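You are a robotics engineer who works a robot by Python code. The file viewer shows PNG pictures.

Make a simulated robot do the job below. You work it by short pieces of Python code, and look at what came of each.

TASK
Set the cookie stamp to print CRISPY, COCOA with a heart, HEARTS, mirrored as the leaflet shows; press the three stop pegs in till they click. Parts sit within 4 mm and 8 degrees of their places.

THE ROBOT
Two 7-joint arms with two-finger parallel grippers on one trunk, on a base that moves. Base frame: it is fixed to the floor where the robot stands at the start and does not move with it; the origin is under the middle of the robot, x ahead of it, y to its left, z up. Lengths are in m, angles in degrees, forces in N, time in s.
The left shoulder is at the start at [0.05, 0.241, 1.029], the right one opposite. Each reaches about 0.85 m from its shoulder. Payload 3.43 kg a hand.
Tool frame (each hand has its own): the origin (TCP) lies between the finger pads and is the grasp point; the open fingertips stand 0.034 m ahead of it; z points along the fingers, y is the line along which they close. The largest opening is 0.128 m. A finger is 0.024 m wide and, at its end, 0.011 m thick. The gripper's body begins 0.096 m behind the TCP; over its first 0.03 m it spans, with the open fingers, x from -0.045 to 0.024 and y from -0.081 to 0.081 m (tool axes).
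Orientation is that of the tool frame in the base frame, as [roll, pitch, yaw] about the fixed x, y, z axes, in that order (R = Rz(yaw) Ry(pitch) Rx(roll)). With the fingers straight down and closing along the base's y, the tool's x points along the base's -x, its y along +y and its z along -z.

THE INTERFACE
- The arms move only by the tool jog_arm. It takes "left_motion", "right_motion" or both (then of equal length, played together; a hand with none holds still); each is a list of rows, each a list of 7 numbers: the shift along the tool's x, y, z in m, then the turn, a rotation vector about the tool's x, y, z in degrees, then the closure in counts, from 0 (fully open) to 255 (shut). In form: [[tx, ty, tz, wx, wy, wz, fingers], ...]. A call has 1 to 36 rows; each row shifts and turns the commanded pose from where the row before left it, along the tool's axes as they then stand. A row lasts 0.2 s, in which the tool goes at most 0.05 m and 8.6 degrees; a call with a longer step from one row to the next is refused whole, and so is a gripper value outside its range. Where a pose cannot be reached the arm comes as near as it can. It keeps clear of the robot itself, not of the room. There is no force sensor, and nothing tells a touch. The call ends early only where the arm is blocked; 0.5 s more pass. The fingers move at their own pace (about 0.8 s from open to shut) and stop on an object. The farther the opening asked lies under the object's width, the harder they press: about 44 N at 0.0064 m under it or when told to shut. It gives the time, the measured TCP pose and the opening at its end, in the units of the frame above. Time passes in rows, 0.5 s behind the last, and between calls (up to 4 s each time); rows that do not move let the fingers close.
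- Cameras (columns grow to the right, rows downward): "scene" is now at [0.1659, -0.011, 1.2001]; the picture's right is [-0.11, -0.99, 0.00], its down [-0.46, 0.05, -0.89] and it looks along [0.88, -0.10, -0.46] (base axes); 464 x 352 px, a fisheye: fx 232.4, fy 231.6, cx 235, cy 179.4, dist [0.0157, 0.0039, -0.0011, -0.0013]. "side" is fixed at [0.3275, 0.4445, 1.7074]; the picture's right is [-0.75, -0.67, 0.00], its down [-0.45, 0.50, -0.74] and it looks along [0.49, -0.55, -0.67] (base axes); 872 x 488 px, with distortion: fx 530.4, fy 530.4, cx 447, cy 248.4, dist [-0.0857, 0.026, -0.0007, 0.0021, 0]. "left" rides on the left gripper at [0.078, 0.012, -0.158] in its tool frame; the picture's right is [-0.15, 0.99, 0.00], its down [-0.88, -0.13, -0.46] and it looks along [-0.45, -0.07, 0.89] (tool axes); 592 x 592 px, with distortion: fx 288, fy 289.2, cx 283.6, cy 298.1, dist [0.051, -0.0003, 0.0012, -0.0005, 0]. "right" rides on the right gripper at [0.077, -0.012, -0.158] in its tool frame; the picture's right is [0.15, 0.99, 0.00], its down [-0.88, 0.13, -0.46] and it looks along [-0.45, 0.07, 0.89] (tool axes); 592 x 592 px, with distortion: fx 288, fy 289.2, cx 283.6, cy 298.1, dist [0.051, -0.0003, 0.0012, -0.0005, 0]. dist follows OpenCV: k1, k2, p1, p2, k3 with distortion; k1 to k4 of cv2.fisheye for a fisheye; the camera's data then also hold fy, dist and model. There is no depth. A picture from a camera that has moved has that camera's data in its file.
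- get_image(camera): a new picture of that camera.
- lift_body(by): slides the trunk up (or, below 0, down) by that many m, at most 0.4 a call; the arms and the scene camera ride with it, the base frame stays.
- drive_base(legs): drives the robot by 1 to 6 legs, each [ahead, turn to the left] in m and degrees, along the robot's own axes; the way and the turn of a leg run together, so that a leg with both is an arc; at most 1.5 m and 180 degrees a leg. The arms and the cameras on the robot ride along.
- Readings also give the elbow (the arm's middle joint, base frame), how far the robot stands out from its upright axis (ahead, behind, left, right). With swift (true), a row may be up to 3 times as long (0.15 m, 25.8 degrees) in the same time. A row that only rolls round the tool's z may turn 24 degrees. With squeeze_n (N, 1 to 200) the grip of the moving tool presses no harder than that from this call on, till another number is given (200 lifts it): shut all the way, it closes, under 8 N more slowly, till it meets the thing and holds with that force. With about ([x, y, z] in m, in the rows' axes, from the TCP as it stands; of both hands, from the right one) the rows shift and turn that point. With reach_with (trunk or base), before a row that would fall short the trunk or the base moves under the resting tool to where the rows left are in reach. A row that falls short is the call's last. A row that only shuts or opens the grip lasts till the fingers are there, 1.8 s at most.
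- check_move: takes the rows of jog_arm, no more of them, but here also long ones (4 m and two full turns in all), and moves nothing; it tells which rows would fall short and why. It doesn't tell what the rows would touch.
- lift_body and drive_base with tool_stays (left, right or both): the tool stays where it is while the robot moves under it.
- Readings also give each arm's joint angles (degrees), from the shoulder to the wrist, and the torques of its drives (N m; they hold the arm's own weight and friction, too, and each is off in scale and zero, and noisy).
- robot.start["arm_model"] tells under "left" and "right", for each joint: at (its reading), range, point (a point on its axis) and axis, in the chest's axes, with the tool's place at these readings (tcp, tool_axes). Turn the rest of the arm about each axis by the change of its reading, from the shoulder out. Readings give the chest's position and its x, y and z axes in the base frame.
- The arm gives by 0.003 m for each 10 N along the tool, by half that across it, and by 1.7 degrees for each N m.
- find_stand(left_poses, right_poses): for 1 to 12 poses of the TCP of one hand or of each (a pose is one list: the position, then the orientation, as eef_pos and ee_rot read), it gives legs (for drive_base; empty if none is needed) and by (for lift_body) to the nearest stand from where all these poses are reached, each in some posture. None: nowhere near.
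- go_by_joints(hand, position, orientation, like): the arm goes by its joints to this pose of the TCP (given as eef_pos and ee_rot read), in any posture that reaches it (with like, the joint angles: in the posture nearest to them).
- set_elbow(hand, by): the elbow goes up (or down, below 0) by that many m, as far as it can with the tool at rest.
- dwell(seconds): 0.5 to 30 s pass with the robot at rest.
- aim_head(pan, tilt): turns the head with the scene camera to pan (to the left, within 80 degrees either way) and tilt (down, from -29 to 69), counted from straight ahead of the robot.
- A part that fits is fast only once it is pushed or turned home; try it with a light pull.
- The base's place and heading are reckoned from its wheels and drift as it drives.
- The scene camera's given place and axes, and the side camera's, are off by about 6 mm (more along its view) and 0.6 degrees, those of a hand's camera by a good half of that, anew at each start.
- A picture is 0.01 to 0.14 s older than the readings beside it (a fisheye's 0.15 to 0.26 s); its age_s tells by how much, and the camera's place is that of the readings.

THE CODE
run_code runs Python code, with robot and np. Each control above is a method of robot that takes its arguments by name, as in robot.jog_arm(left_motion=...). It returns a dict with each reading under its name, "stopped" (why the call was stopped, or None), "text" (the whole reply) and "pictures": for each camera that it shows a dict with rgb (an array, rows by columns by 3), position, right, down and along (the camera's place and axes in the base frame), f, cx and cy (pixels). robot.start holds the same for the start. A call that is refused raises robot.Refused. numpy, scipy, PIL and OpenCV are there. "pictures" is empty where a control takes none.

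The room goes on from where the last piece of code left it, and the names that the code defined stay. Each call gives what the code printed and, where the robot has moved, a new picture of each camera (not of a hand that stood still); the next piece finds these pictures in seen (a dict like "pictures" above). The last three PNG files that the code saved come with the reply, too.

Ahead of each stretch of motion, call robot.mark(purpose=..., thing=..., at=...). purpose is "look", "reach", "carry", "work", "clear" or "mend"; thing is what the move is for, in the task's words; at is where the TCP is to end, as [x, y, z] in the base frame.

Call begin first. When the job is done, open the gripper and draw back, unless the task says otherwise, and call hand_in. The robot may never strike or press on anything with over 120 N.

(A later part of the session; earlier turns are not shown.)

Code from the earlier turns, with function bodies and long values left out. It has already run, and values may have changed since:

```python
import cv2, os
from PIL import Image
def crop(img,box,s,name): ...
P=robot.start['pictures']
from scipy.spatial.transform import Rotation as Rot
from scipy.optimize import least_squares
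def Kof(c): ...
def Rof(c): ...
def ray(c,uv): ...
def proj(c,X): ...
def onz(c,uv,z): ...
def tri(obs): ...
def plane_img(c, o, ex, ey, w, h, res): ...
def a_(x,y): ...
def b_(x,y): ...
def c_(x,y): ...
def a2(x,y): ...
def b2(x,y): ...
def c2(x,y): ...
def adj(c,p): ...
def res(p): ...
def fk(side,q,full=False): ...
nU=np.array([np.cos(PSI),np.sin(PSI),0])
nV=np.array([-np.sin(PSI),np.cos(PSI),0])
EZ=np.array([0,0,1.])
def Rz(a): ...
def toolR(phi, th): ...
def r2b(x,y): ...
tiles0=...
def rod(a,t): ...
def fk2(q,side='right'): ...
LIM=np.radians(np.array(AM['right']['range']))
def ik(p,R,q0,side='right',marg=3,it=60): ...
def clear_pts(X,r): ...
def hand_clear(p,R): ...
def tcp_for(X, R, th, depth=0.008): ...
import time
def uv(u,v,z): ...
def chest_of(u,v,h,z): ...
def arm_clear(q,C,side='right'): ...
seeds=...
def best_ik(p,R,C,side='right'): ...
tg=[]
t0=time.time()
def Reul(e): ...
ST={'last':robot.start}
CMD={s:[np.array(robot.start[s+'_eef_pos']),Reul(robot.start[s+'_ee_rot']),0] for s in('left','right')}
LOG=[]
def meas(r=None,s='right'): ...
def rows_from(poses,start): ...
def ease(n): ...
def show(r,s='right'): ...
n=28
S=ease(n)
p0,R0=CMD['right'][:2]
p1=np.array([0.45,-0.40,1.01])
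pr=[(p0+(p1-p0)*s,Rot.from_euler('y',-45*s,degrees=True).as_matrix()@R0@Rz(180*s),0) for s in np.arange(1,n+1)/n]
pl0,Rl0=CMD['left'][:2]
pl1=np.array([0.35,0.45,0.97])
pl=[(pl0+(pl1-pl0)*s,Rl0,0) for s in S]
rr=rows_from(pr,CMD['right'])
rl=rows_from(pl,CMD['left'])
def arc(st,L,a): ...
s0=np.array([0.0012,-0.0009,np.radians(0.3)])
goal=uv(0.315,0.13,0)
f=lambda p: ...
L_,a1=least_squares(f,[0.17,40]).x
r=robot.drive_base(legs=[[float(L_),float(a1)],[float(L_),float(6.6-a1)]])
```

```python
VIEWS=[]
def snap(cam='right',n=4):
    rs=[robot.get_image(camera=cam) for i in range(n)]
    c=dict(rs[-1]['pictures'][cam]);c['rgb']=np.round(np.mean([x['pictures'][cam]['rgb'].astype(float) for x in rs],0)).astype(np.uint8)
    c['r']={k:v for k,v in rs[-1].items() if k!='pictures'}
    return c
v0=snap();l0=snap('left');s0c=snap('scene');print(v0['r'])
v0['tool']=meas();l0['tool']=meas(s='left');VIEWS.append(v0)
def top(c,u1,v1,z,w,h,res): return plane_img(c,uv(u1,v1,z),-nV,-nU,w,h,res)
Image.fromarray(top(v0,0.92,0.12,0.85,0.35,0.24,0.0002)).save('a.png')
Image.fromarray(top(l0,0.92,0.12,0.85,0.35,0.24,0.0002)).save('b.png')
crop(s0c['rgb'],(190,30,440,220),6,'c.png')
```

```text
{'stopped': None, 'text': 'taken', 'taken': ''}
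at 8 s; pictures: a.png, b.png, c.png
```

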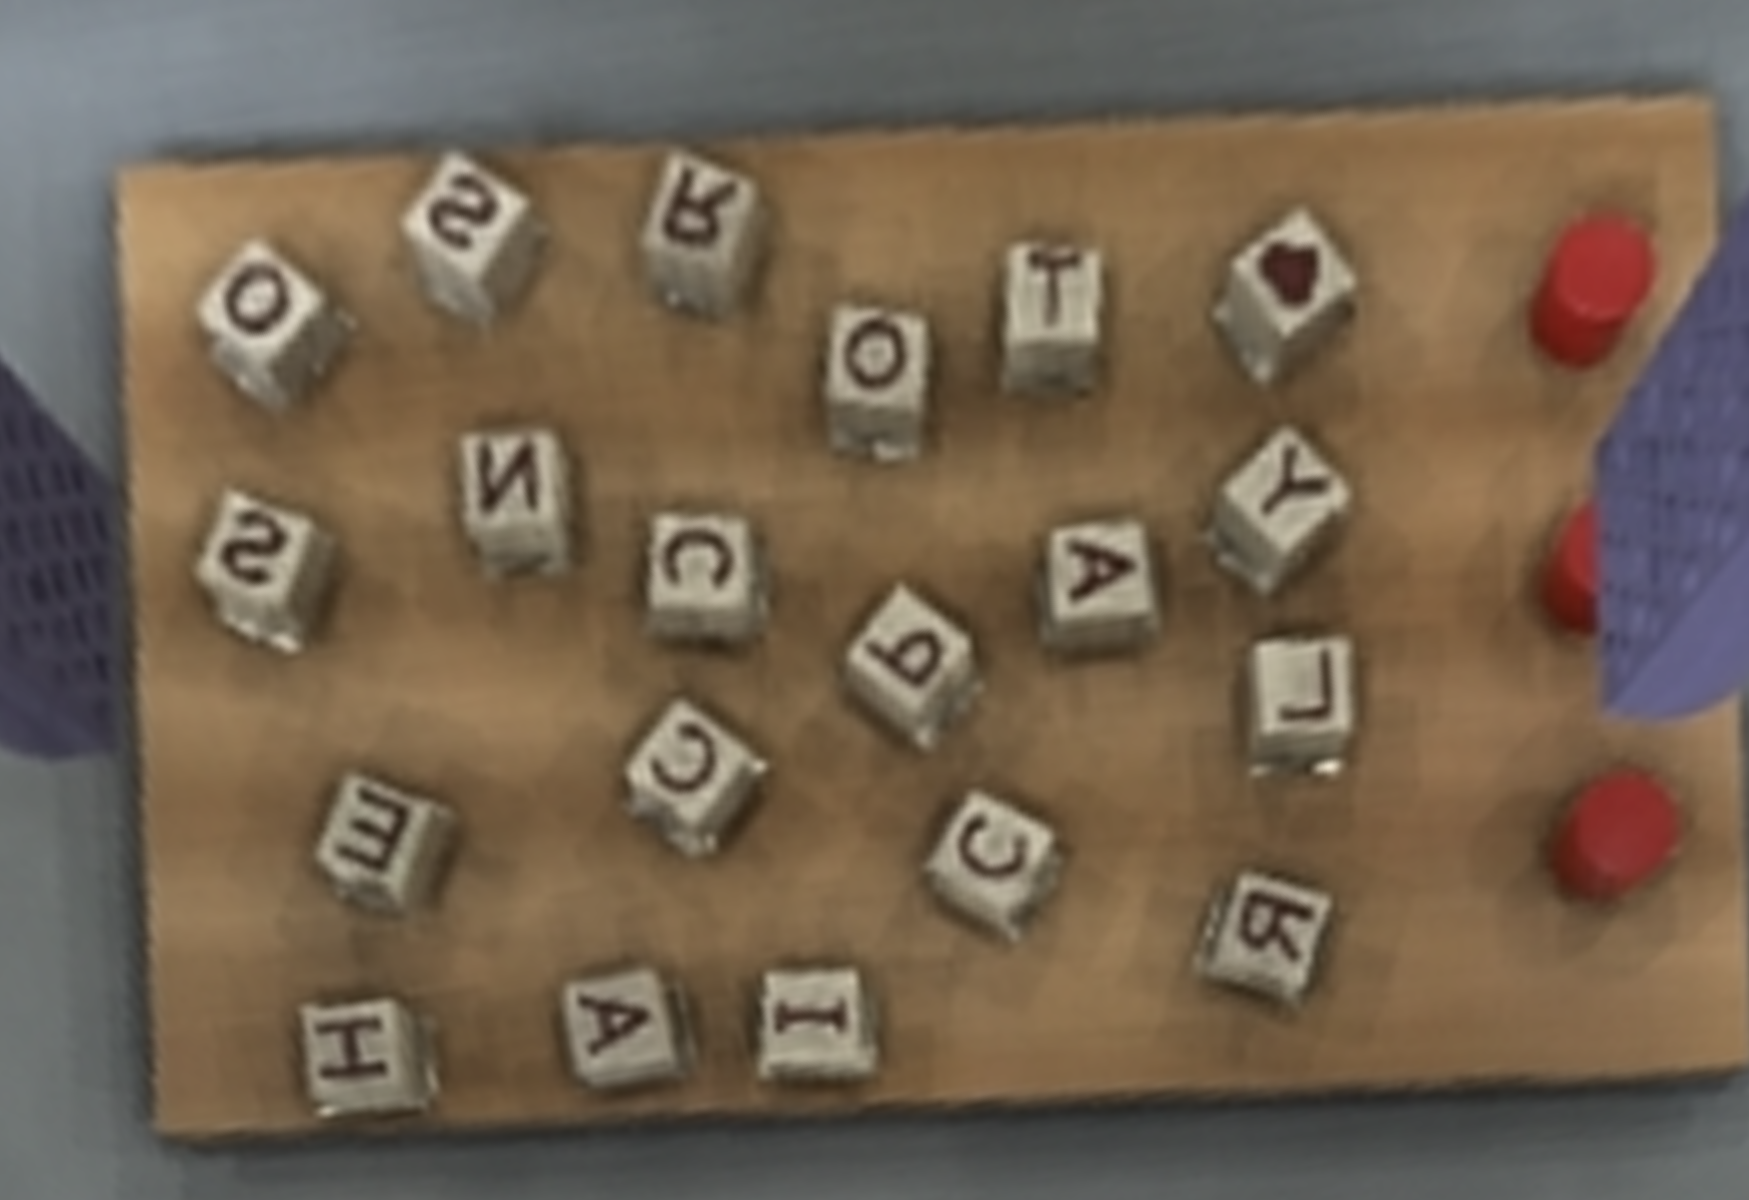

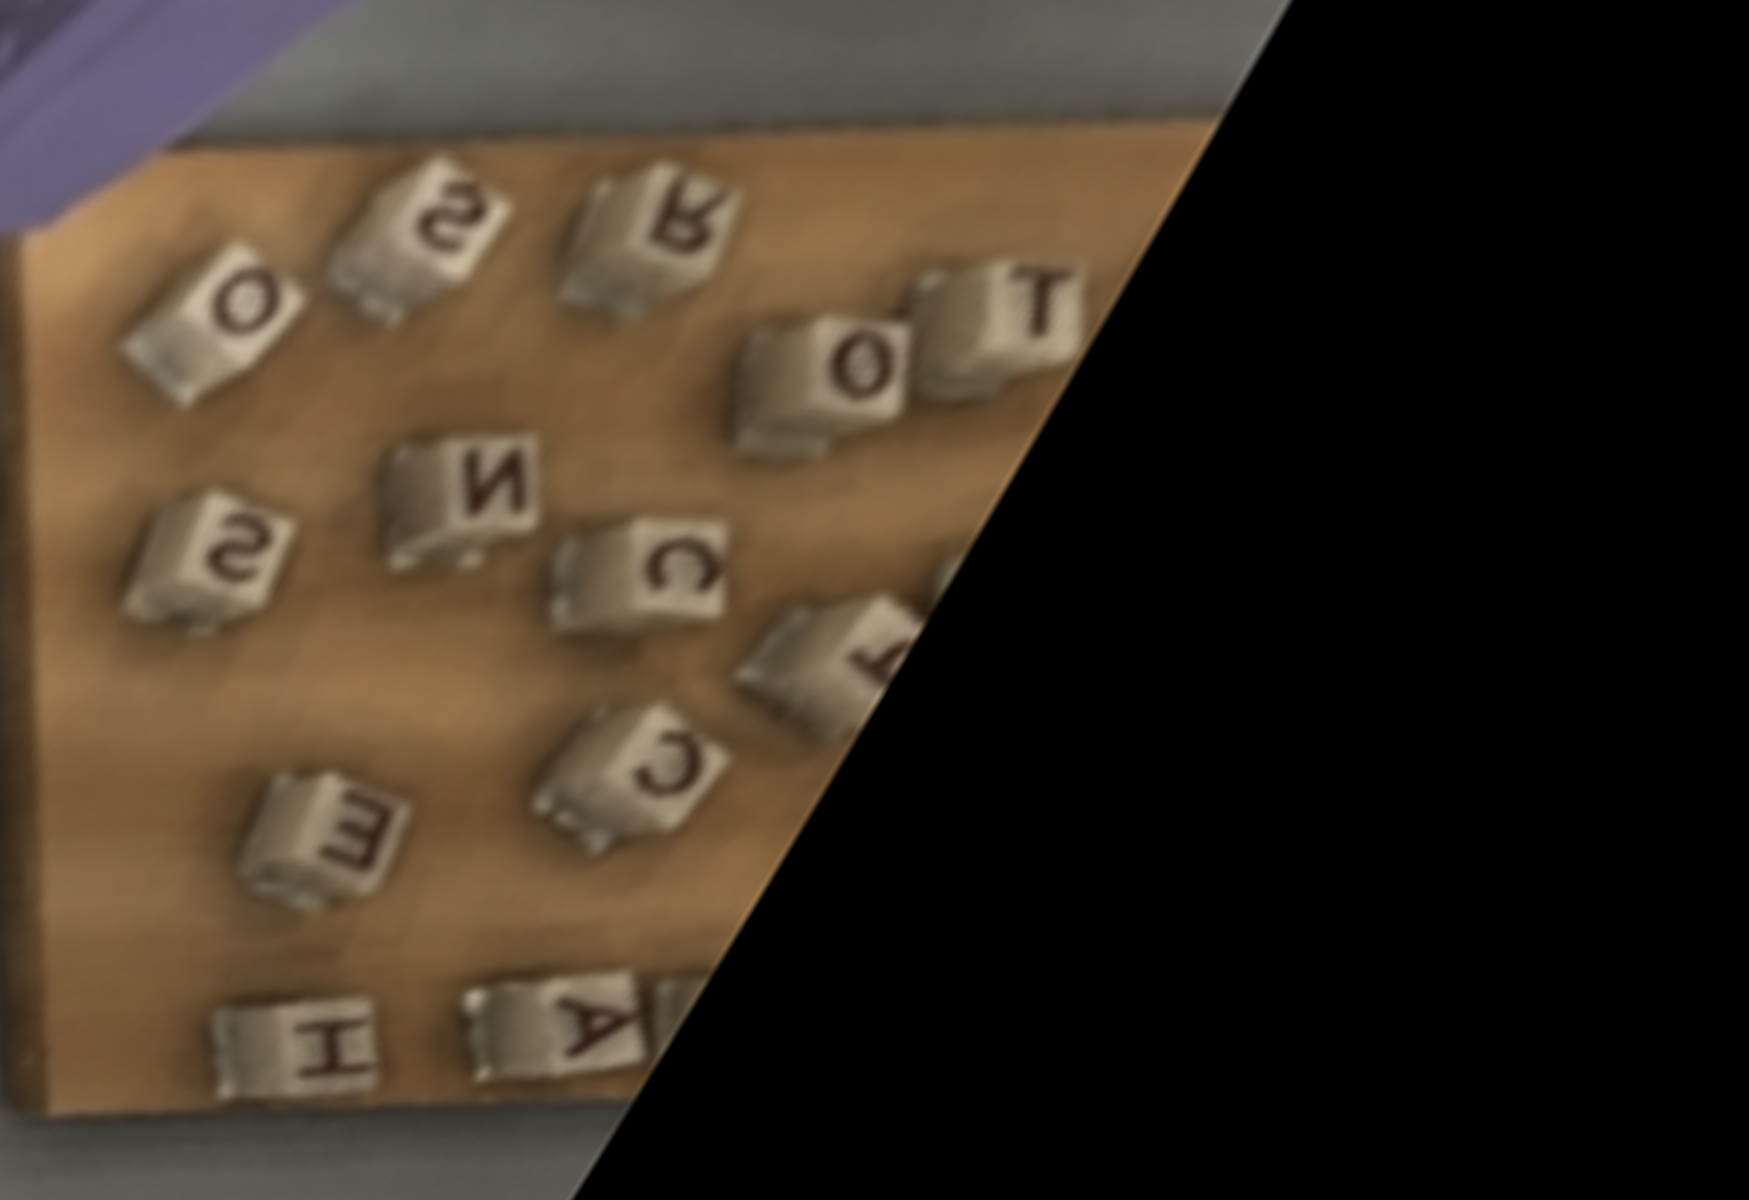

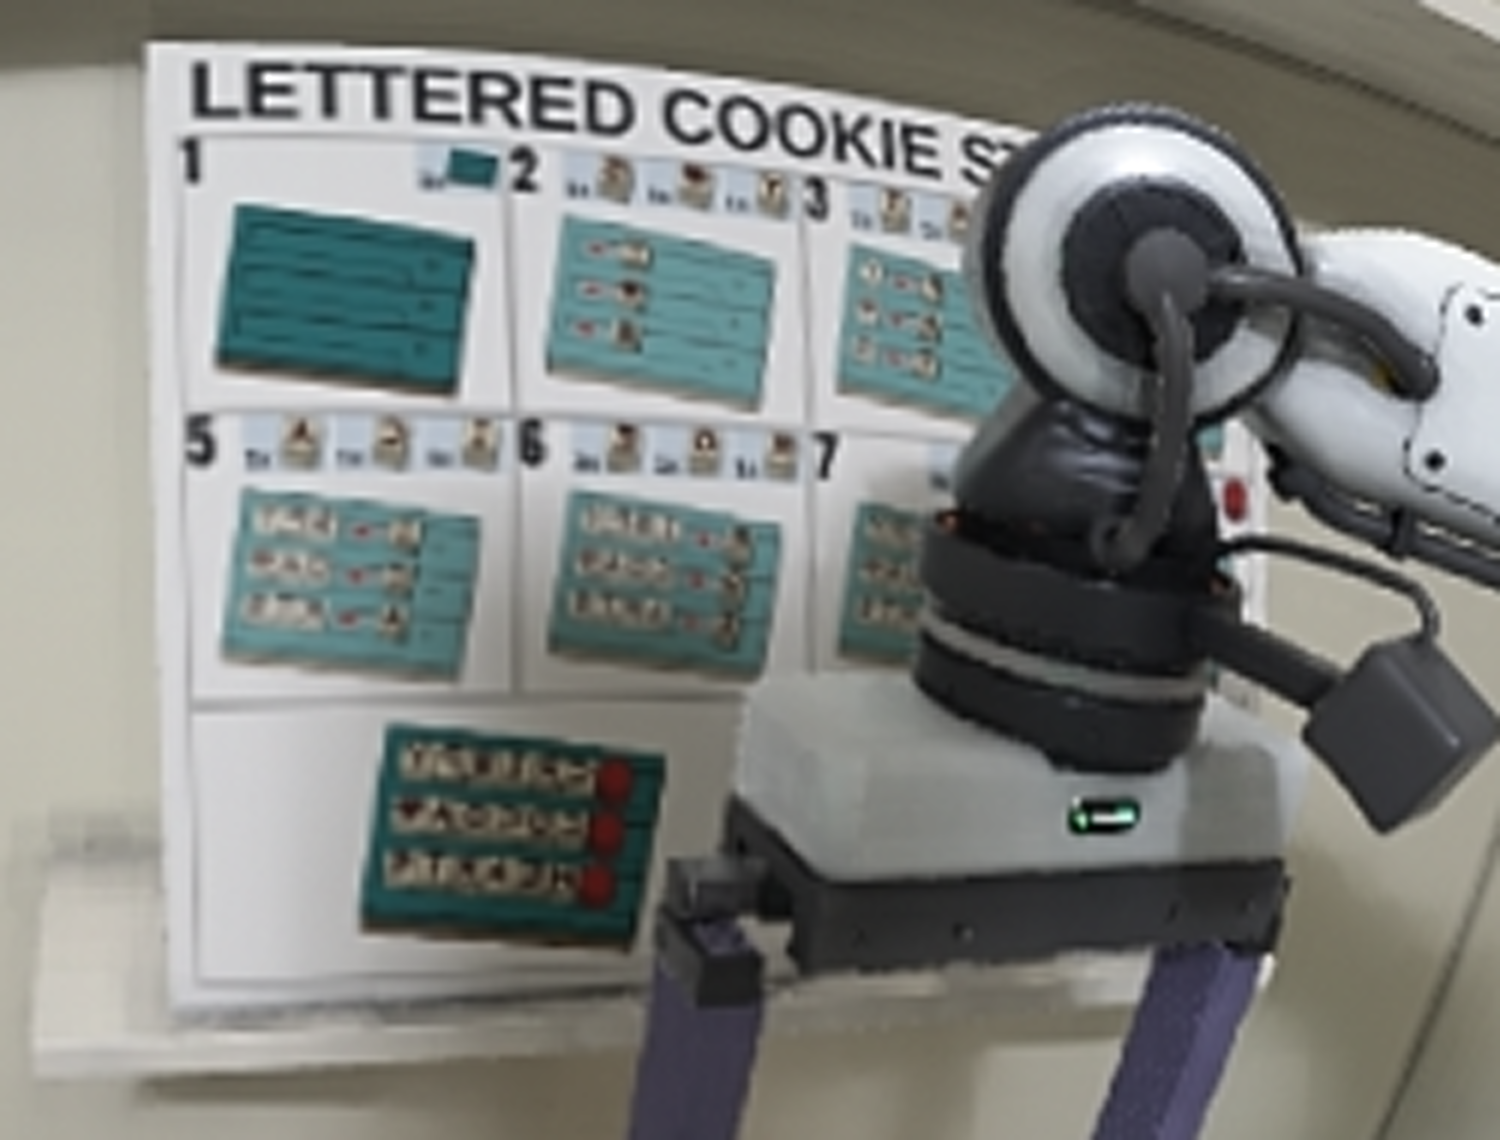

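```python
def cam_in_tool(c):
    p,R=c['tool'];return R.T@(c['position']-p),R.T@Rof(c)
print(cam_in_tool(v0))
c=dict(P['right']);c['tool']=meas(robot.start);print(cam_in_tool(c))
def overlay(c,box,s,pts=(),lines=(),name='a.png',gain=1.0,ret=False):
    x0,y0,x1,y1=box
    im=cv2.resize(np.clip(c['rgb'][y0:y1,x0:x1]*gain,0,255).astype(np.uint8),None,fx=s,fy=s,interpolation=cv2.INTER_CUBIC)
    f=lambda u:tuple(int(round(k*16)) for k in((u[0]-x0+.5)*s-.5,(u[1]-y0+.5)*s-.5))
    for X in pts:
        for u in proj(c,X): cv2.circle(im,f(u),2*16,(255,0,0),-1,cv2.LINE_AA,4)
    for X in lines:
        U=proj(c,X)
        for a,b in zip(U[:-1],U[1:]): cv2.line(im,f(a),f(b),(255,255,0),1,cv2.LINE_AA,4)
    if ret: return im
    Image.fromarray(im).save(name)
p,R=v0['tool']
fl=[p+np.array([[0.012,s*0.0639,-0.03],[0.012,s*0.0639,0.034],[-0.012,s*0.0639,0.034],[-0.012,s*0.0639,-0.03]])@R.T for s in(-1,1)]
overlay(v0,(100,220,220,360),8,lines=fl,name='a.png',gain=1.4)
overlay(v0,(340,250,460,390),8,lines=fl,name='b.png',gain=1.4)
Image.fromarray(top(v0,0.97,-0.36,0.85,0.2,0.18,0.0002)).save('c.png')
```

```text
(array([ 0.0797, -0.0127, -0.1581]), array([[ 0.1463, -0.8822, -0.4475],
       [ 0.9892,  0.13  ,  0.0671],
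       [-0.001 , -0.4525,  0.8917]]))
(array([ 0.0792, -0.012 , -0.158 ]), array([[ 0.1484, -0.8803, -0.4506],
       [ 0.9889,  0.1319,  0.0679],
       [-0.0004, -0.4557,  0.8901]]))
at 8 s; pictures: a.png, b.png, c.png
```

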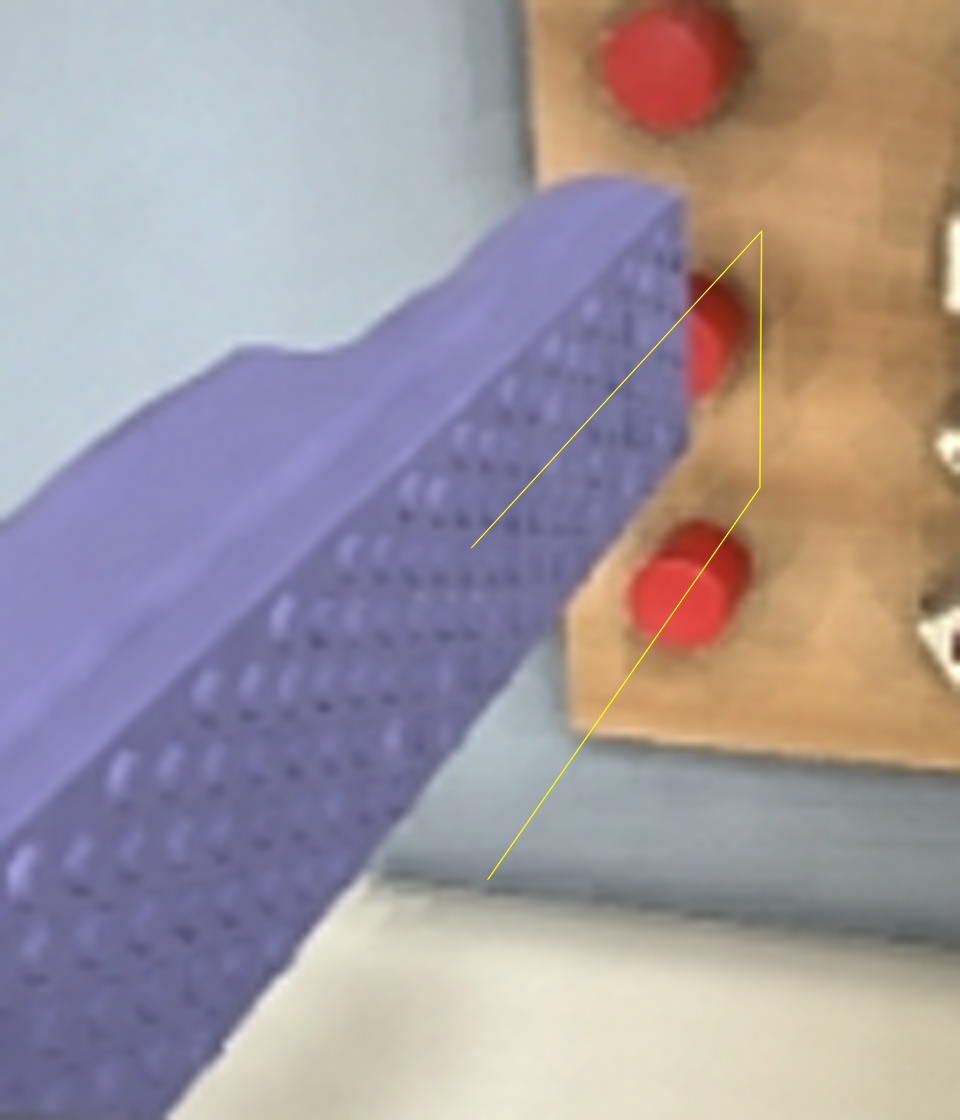

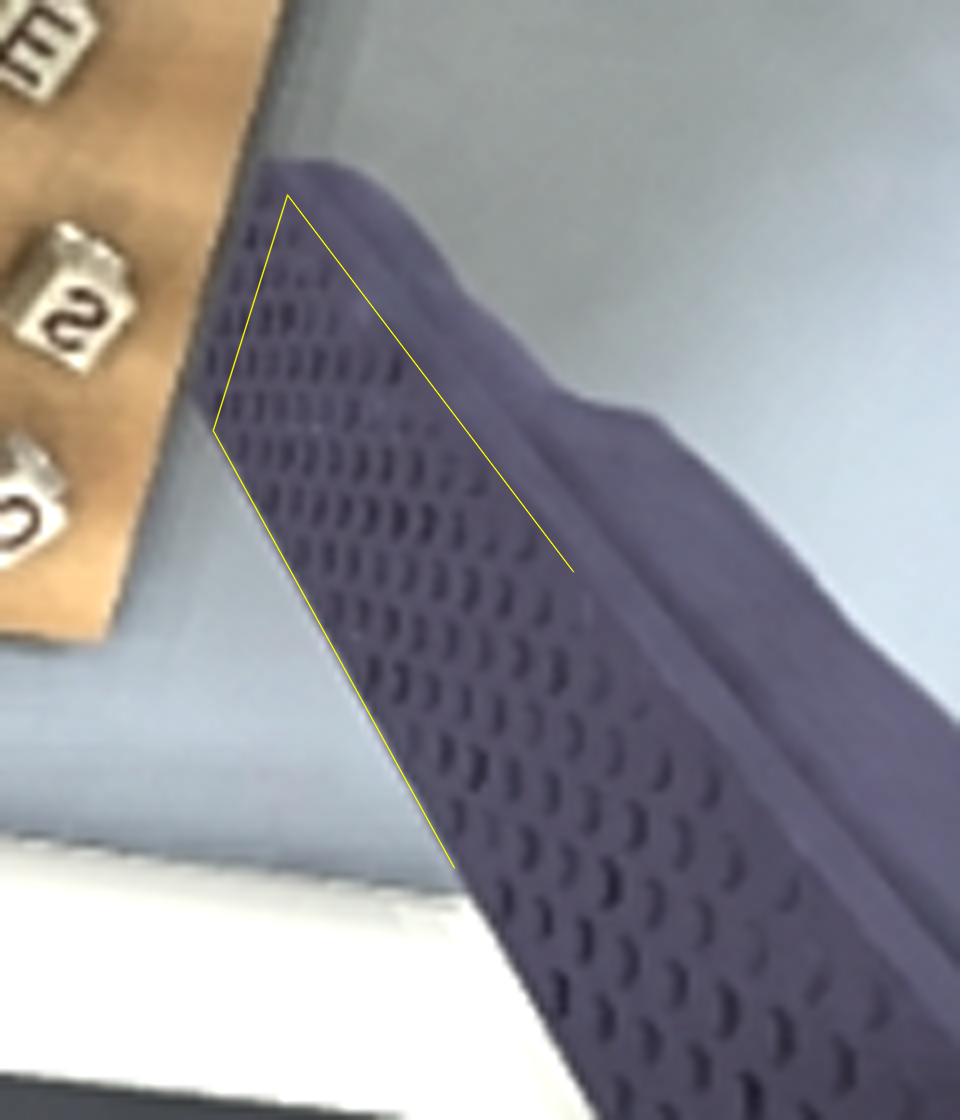

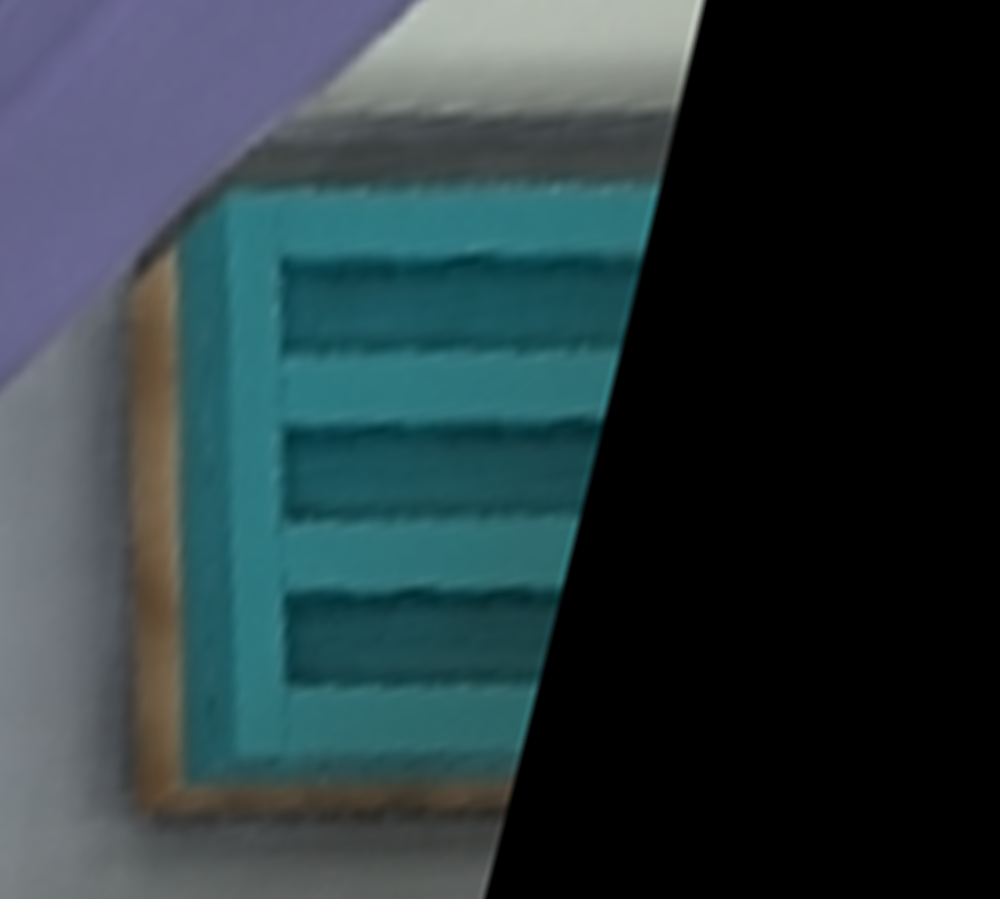

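```python
def HR(phi,th,roll=0): return toolR(phi+6.9,th)@Rz(roll)   # phi relative to the wall normal
def touv(p): return np.array([p@nU,p@nV,p[2]])
def jog(poses,left=None,check=True,**kw):
    rows=rows_from(poses,CMD['right']);a=dict(right_motion=rows)
    if left is not None: a['left_motion']=rows_from(left,CMD['left'])
    if check:
        c=robot.check_move(**a)
        if 'every row is in reach' not in c['text']: raise RuntimeError(c['text'])
    r=robot.jog_arm(**a,**kw);ST['last']=r
    CMD['right']=[poses[-1][0].copy(),poses[-1][1].copy(),poses[-1][2]]
    if left is not None: CMD['left']=list(left[-1])
    p,R=meas(r);LOG.append((CMD['right'],{k:v for k,v in r.items() if k!='pictures'}))
    print('t %.1f stop %s uvz'%(r['t'],r['stopped']),touv(p),'err mm',(touv(p-CMD['right'][0])*1000).round(1),'deg',Rot.from_matrix(CMD['right'][1].T@R).as_rotvec(degrees=True).round(2),'gap',r['right_finger_gap'],'\n   q',r['right_joint angles'],'elbow',touv(np.array(r['right_elbow'])).round(3),'chest',r['chest position'])
    if r['stopped']: print(r['text'])
    return r
def look(n=3):
    c=snap(n=n);c['tool']=meas();c['cmd']=list(CMD['right']);c['gap']=ST['last']['right_finger_gap'];c['q']=ST['last']['right_joint angles'];VIEWS.append(c);return c
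def path_clear(poses): return np.min([hand_clear(p,R) for p,R,g in poses],0)
for s in('left','right'): CMD[s][:2]=meas(ST['last'],s)
p0=CMD['right'][0];XS=uv(0.92-547*.0002,0.12-253*.0002,0.85)
Rh=HR(-22,52);ph=tcp_for(XS,Rh,52)+0.07*EZ-0.03*nU
N=30;poses=[]
for i in range(1,N+1):
    s=i/N;sp=s**1.5
    poses.append((p0+(ph-p0)*np.array([s**2,s,s])[[0,1,2]],HR(1.2+(-22-1.2)*s**2,52*s**1.5,-180+180*min(1,s*1.08)),0))
print(path_clear(poses),touv(ph))
rr=rows_from(poses,CMD['right']);print(np.linalg.norm(np.array(rr)[:,3:6],axis=1).max())
print(robot.check_move(right_motion=rr)['text'])
pl0,Rl0=CMD['left'][:2];pl1=uv(0.68,0.55,1.02)
pl=[(pl0+(pl1-pl0)*s,Rl0,0) for s in ease(15)]
FIRST=poses
robot.mark(purpose='reach',thing='letter tile S',at=list(ph))
r=jog(poses[:15],left=pl);v1=look();print(cam_in_tool(v1))
```

```text
[0.1779 0.0419 0.5098 0.115 ] [0.7626 0.0767 0.9424]
7.920464823444089
every row is in reach
t 11.7 stop None uvz [0.7241 0.009  1.0337] err mm [ 0.1 -1.3 -1.2] deg [0.34 0.05 0.29] gap 0.1278 
   q [132.6, 34.4, -119.1, 124.5, -80.9, 68.7, 6.1] elbow [ 0.572 -0.261  1.353] chest [0.2922, 0.1716, 1.1775]
(array([ 0.0772, -0.0135, -0.1577]), array([[ 0.148 , -0.8801, -0.451 ],
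       [ 0.989 ,  0.1319,  0.0672],
       [ 0.0003, -0.456 ,  0.89  ]]))
at 12 s; pictures: scene, right, left, side
```

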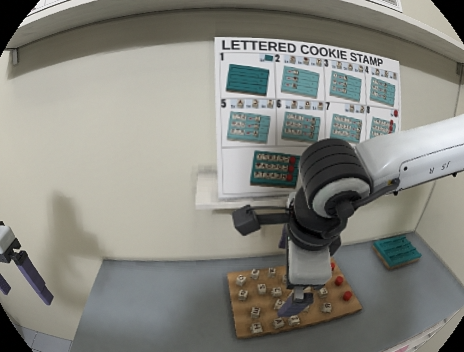

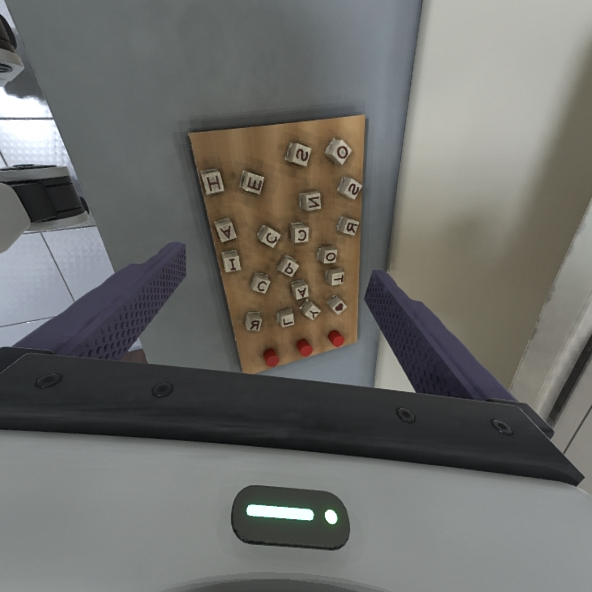

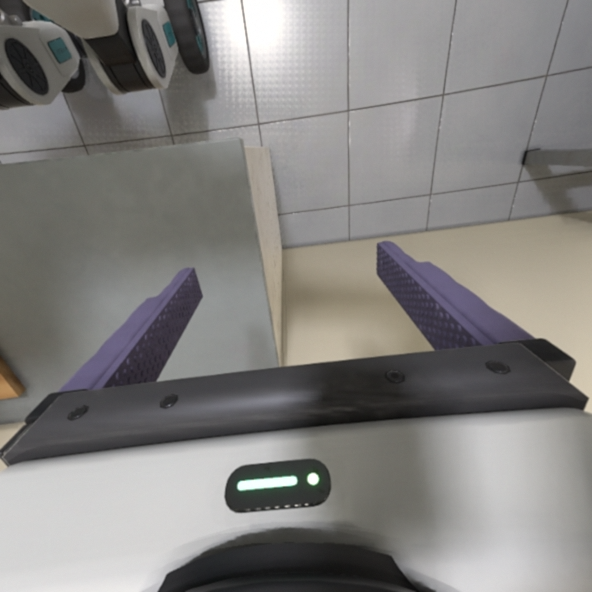

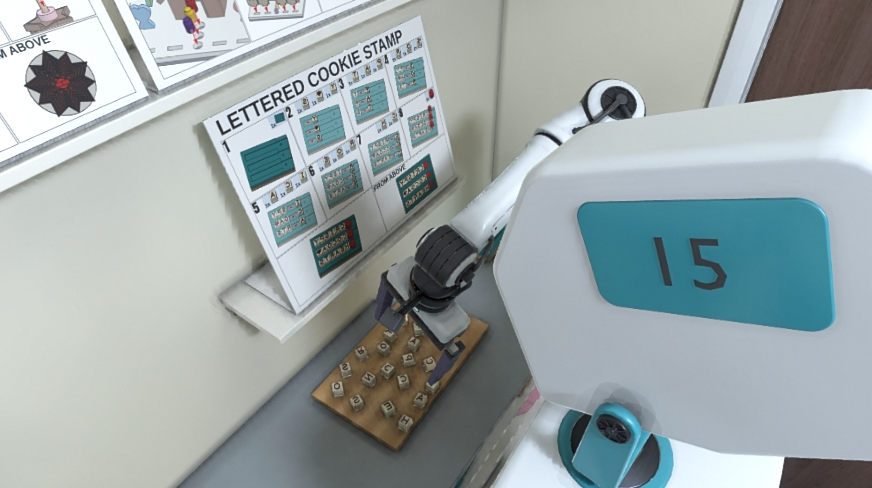

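```python
def G(gap): return float(np.clip(255*(1-gap/0.128),0,255))
poses=[(p,R,G(0.128+(0.027-0.128)*min(1,(i+1)/12))) for i,(p,R,g) in enumerate(FIRST[15:])]
r=jog(poses);v2=look();print(cam_in_tool(v2))
Image.fromarray(top(v2,0.92,0.12,0.85,0.35,0.24,0.0002)).save('a.png')
```

```text
t 15.1 stop None uvz [0.7621 0.0744 0.9423] err mm [-0.6 -2.3 -0.1] deg [-0.1 -0.  -0. ] gap 0.0274 
   q [113.6, -2.6, -126.4, 118.2, -117.8, 88.7, 147.9] elbow [ 0.655 -0.069  1.292] chest [0.2922, 0.1721, 1.1774]
(array([ 0.0762, -0.0127, -0.1586]), array([[ 0.1455, -0.8804, -0.4513],
       [ 0.9894,  0.1285,  0.0682],
       [-0.0021, -0.4564,  0.8898]]))
at 15 s; pictures: scene, right, side, a.png
```

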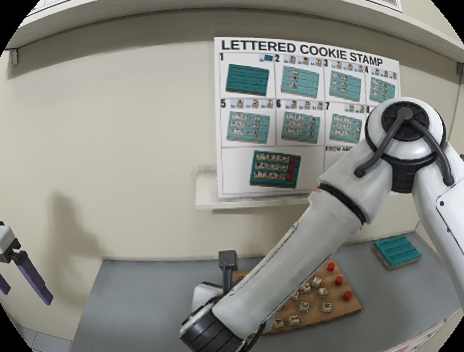

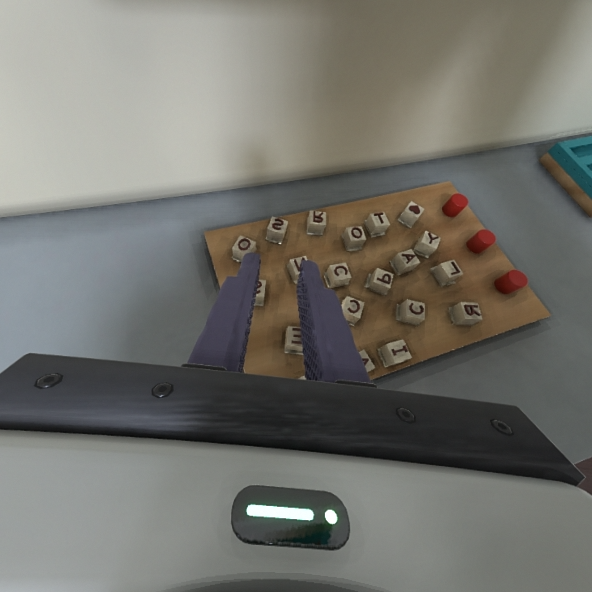

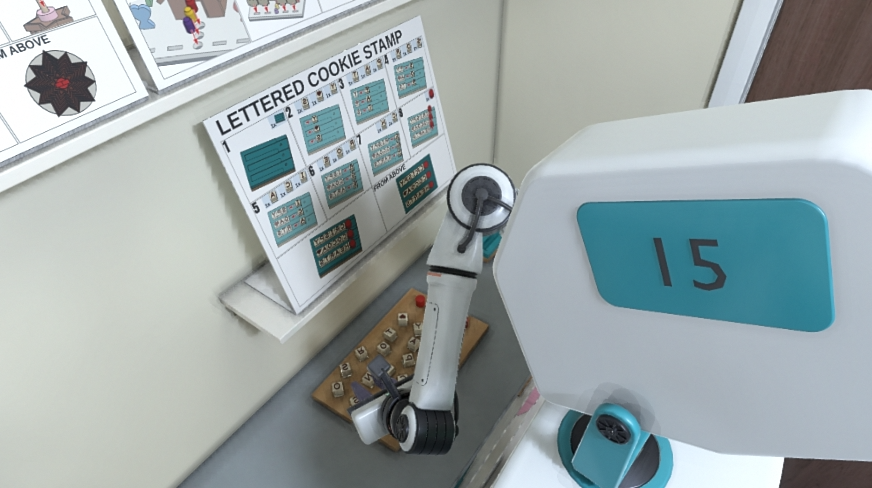

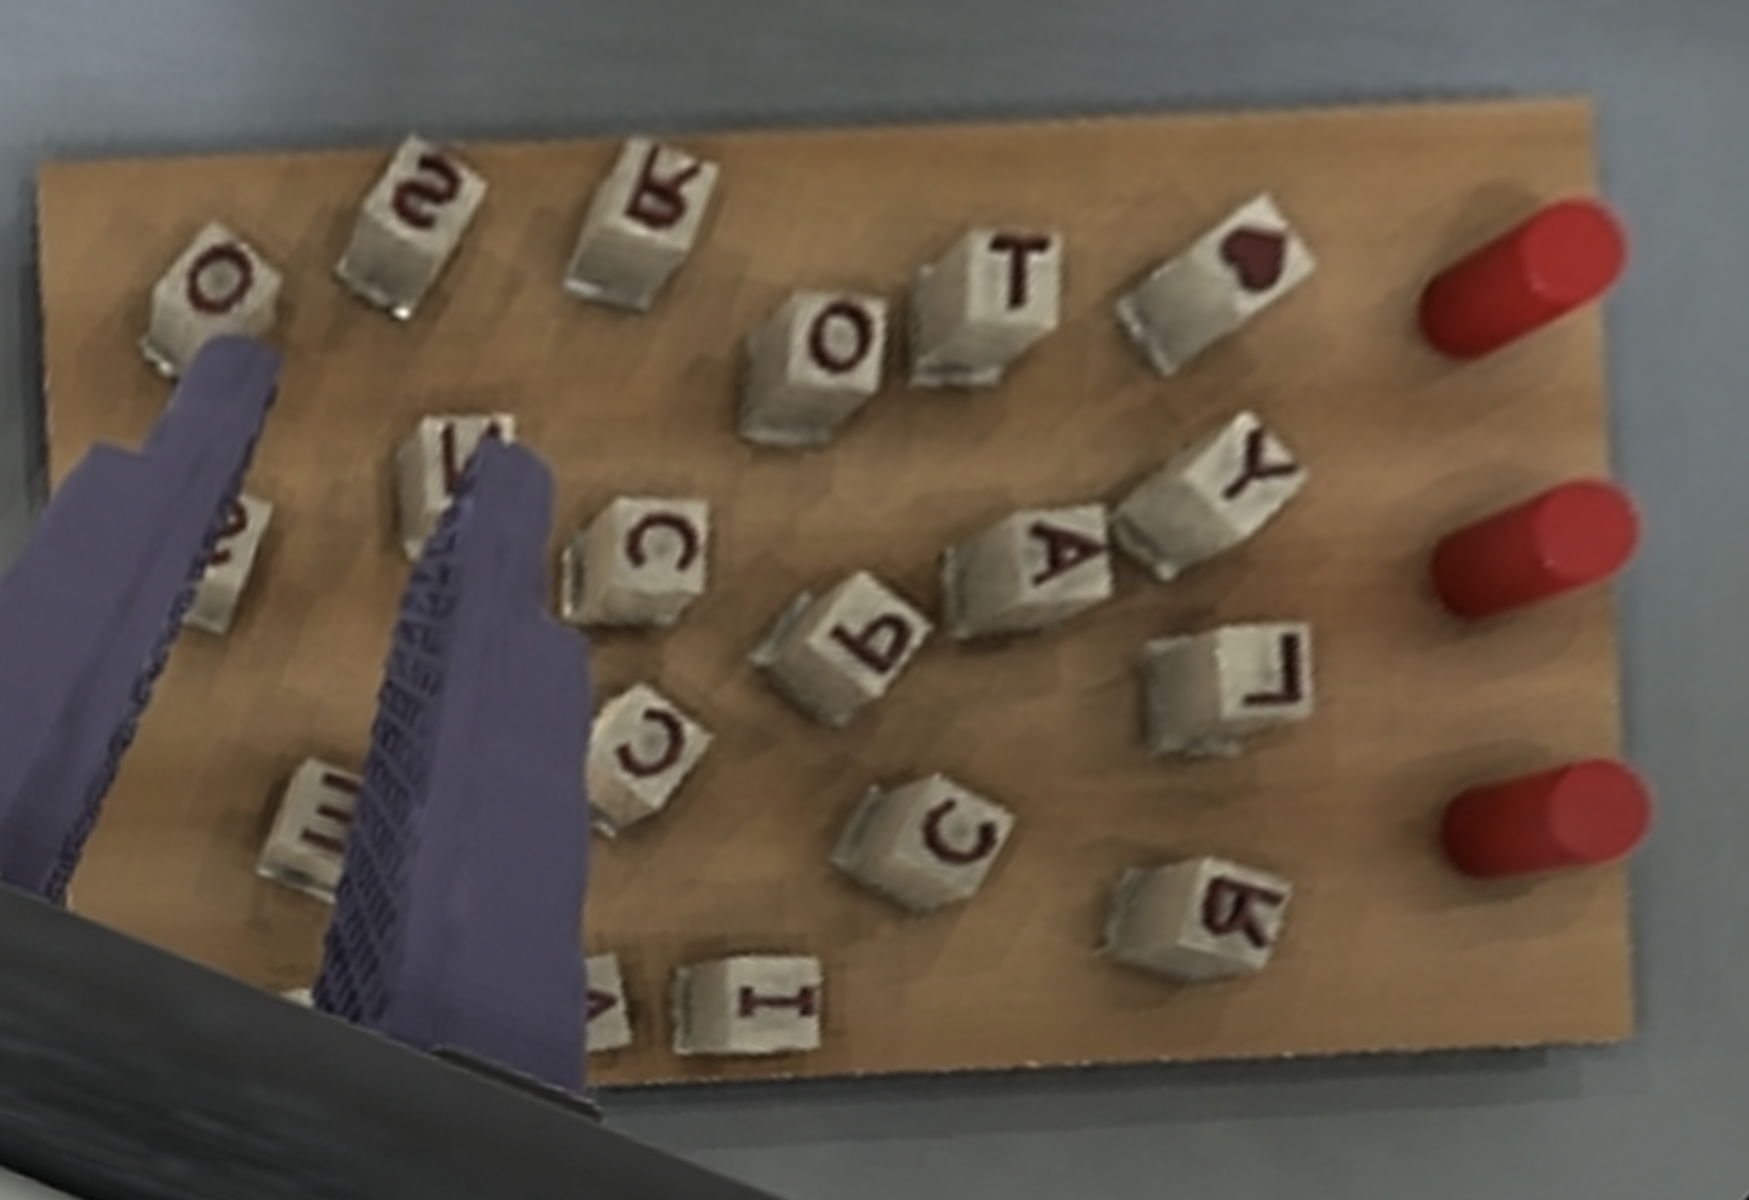

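```python
from scipy import ndimage as ndi
clk={'O1':((256,298),48),'S1':((464,212),-35),'R1':((697,207),158),'O2':((875,353),-3),'T':((1053,288),-2),'heart':((1292,272),140),'Y':((1290,490),-47),'A1':((1098,570),-85),'C1':((697,562),90),'N':((508,475),0),'S2':((253,547),-22),'P':((908,652),-140),'L':((1303,682),0),'C2':((688,760),-42),'C3':((993,845),-125),'R2':((1278,925),77),'E':((372,832),-22),'H':((350,1047),92),'A2':((615,1022),-80),'I':((810,1013),90)}
TILE={k:dict(X=uv(0.92-y*.0002,0.12-x*.0002,0.85),phi=a) for k,((x,y),a) in clk.items()}
HE0=(np.array([0.0775,-0.012,-0.158]),cam_in_tool(c)[1])
HE=np.zeros(6)
def camof(v,he=None,dp=None):
    he=HE if he is None else he
    p,R=v['tool']
    dp=v.get('dp') if dp is None else dp
    if dp is not None: p=p+dp[:3];R=Rot.from_rotvec(dp[3:]).as_matrix()@R
    c=dict(v);c['position']=p+R@(HE0[0]+he[:3]);Rc=R@Rot.from_rotvec(he[3:]).as_matrix()@HE0[1]
    c['right'],c['down'],c['along']=Rc.T;return c
def patch(c,X,phi,half=0.012,res=0.0002):
    R=Rz(phi+6.9);up=R[:,0];lf=R[:,1]
    return plane_img(c,X+half*up+half*lf,-lf,-up,2*half+res/2+res,2*half+res/2+res,res),up,lf
def glyph_c(c,X,phi):
    for it in range(3):
        im,up,lf=patch(c,X,phi,0.012);im=im.astype(float);n=im.shape[0];m=(n-1)/2
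        yy,xx=np.mgrid[:n,:n];rr=np.hypot(xx-m,yy-m)*0.2
        g=im[...,1];inner=rr<(9.5 if it==0 else 7.8)
        lo,hi=np.percentile(g[inner],[3,85])
        w=np.clip(((lo+0.65*(hi-lo))-g)/(0.5*(hi-lo)),0,1)*(rr<10)
        lab,nl=ndi.label(w>0);sz=ndi.sum(w*(rr<7),lab,range(1,nl+1));w=w*(lab==1+np.argmax(sz))*inner
        X=X-up*((w*yy).sum()/w.sum()-m)*0.0002-lf*((w*xx).sum()/w.sum()-m)*0.0002
    return X
def sheet(ims,cols,name,s=1):
    h,w=ims[0].shape[:2];rows=-(-len(ims)//cols);S=np.zeros((rows*(h+2),cols*(w+2),3),np.uint8)
    for i,m in enumerate(ims): S[i//cols*(h+2):i//cols*(h+2)+h,i%cols*(w+2):i%cols*(w+2)+w]=m
    Image.fromarray(cv2.resize(S,None,fx=s,fy=s,interpolation=cv2.INTER_CUBIC)).save(name)
Image.fromarray(top(v1,0.92,0.12,0.85,0.35,0.24,0.0004)).save('b.png')
OBS={};ims=[]
off={0:(0,0),1:(0,0),2:(0.004,0.007)}
for i,v in enumerate(VIEWS[:3]):
    for k,t in TILE.items():
        if i==2 and k in('N','S2','E','H','A2','C2'): continue
        X=glyph_c(v,t['X']+uv(*off[i],0),t['phi']);OBS[(i,k)]=proj(v,X)[0];ims.append(patch(v,X,t['phi'])[0])
sheet(ims,10,'a.png',1.3)
```

```text
at 15 s; pictures: b.png, a.png
```

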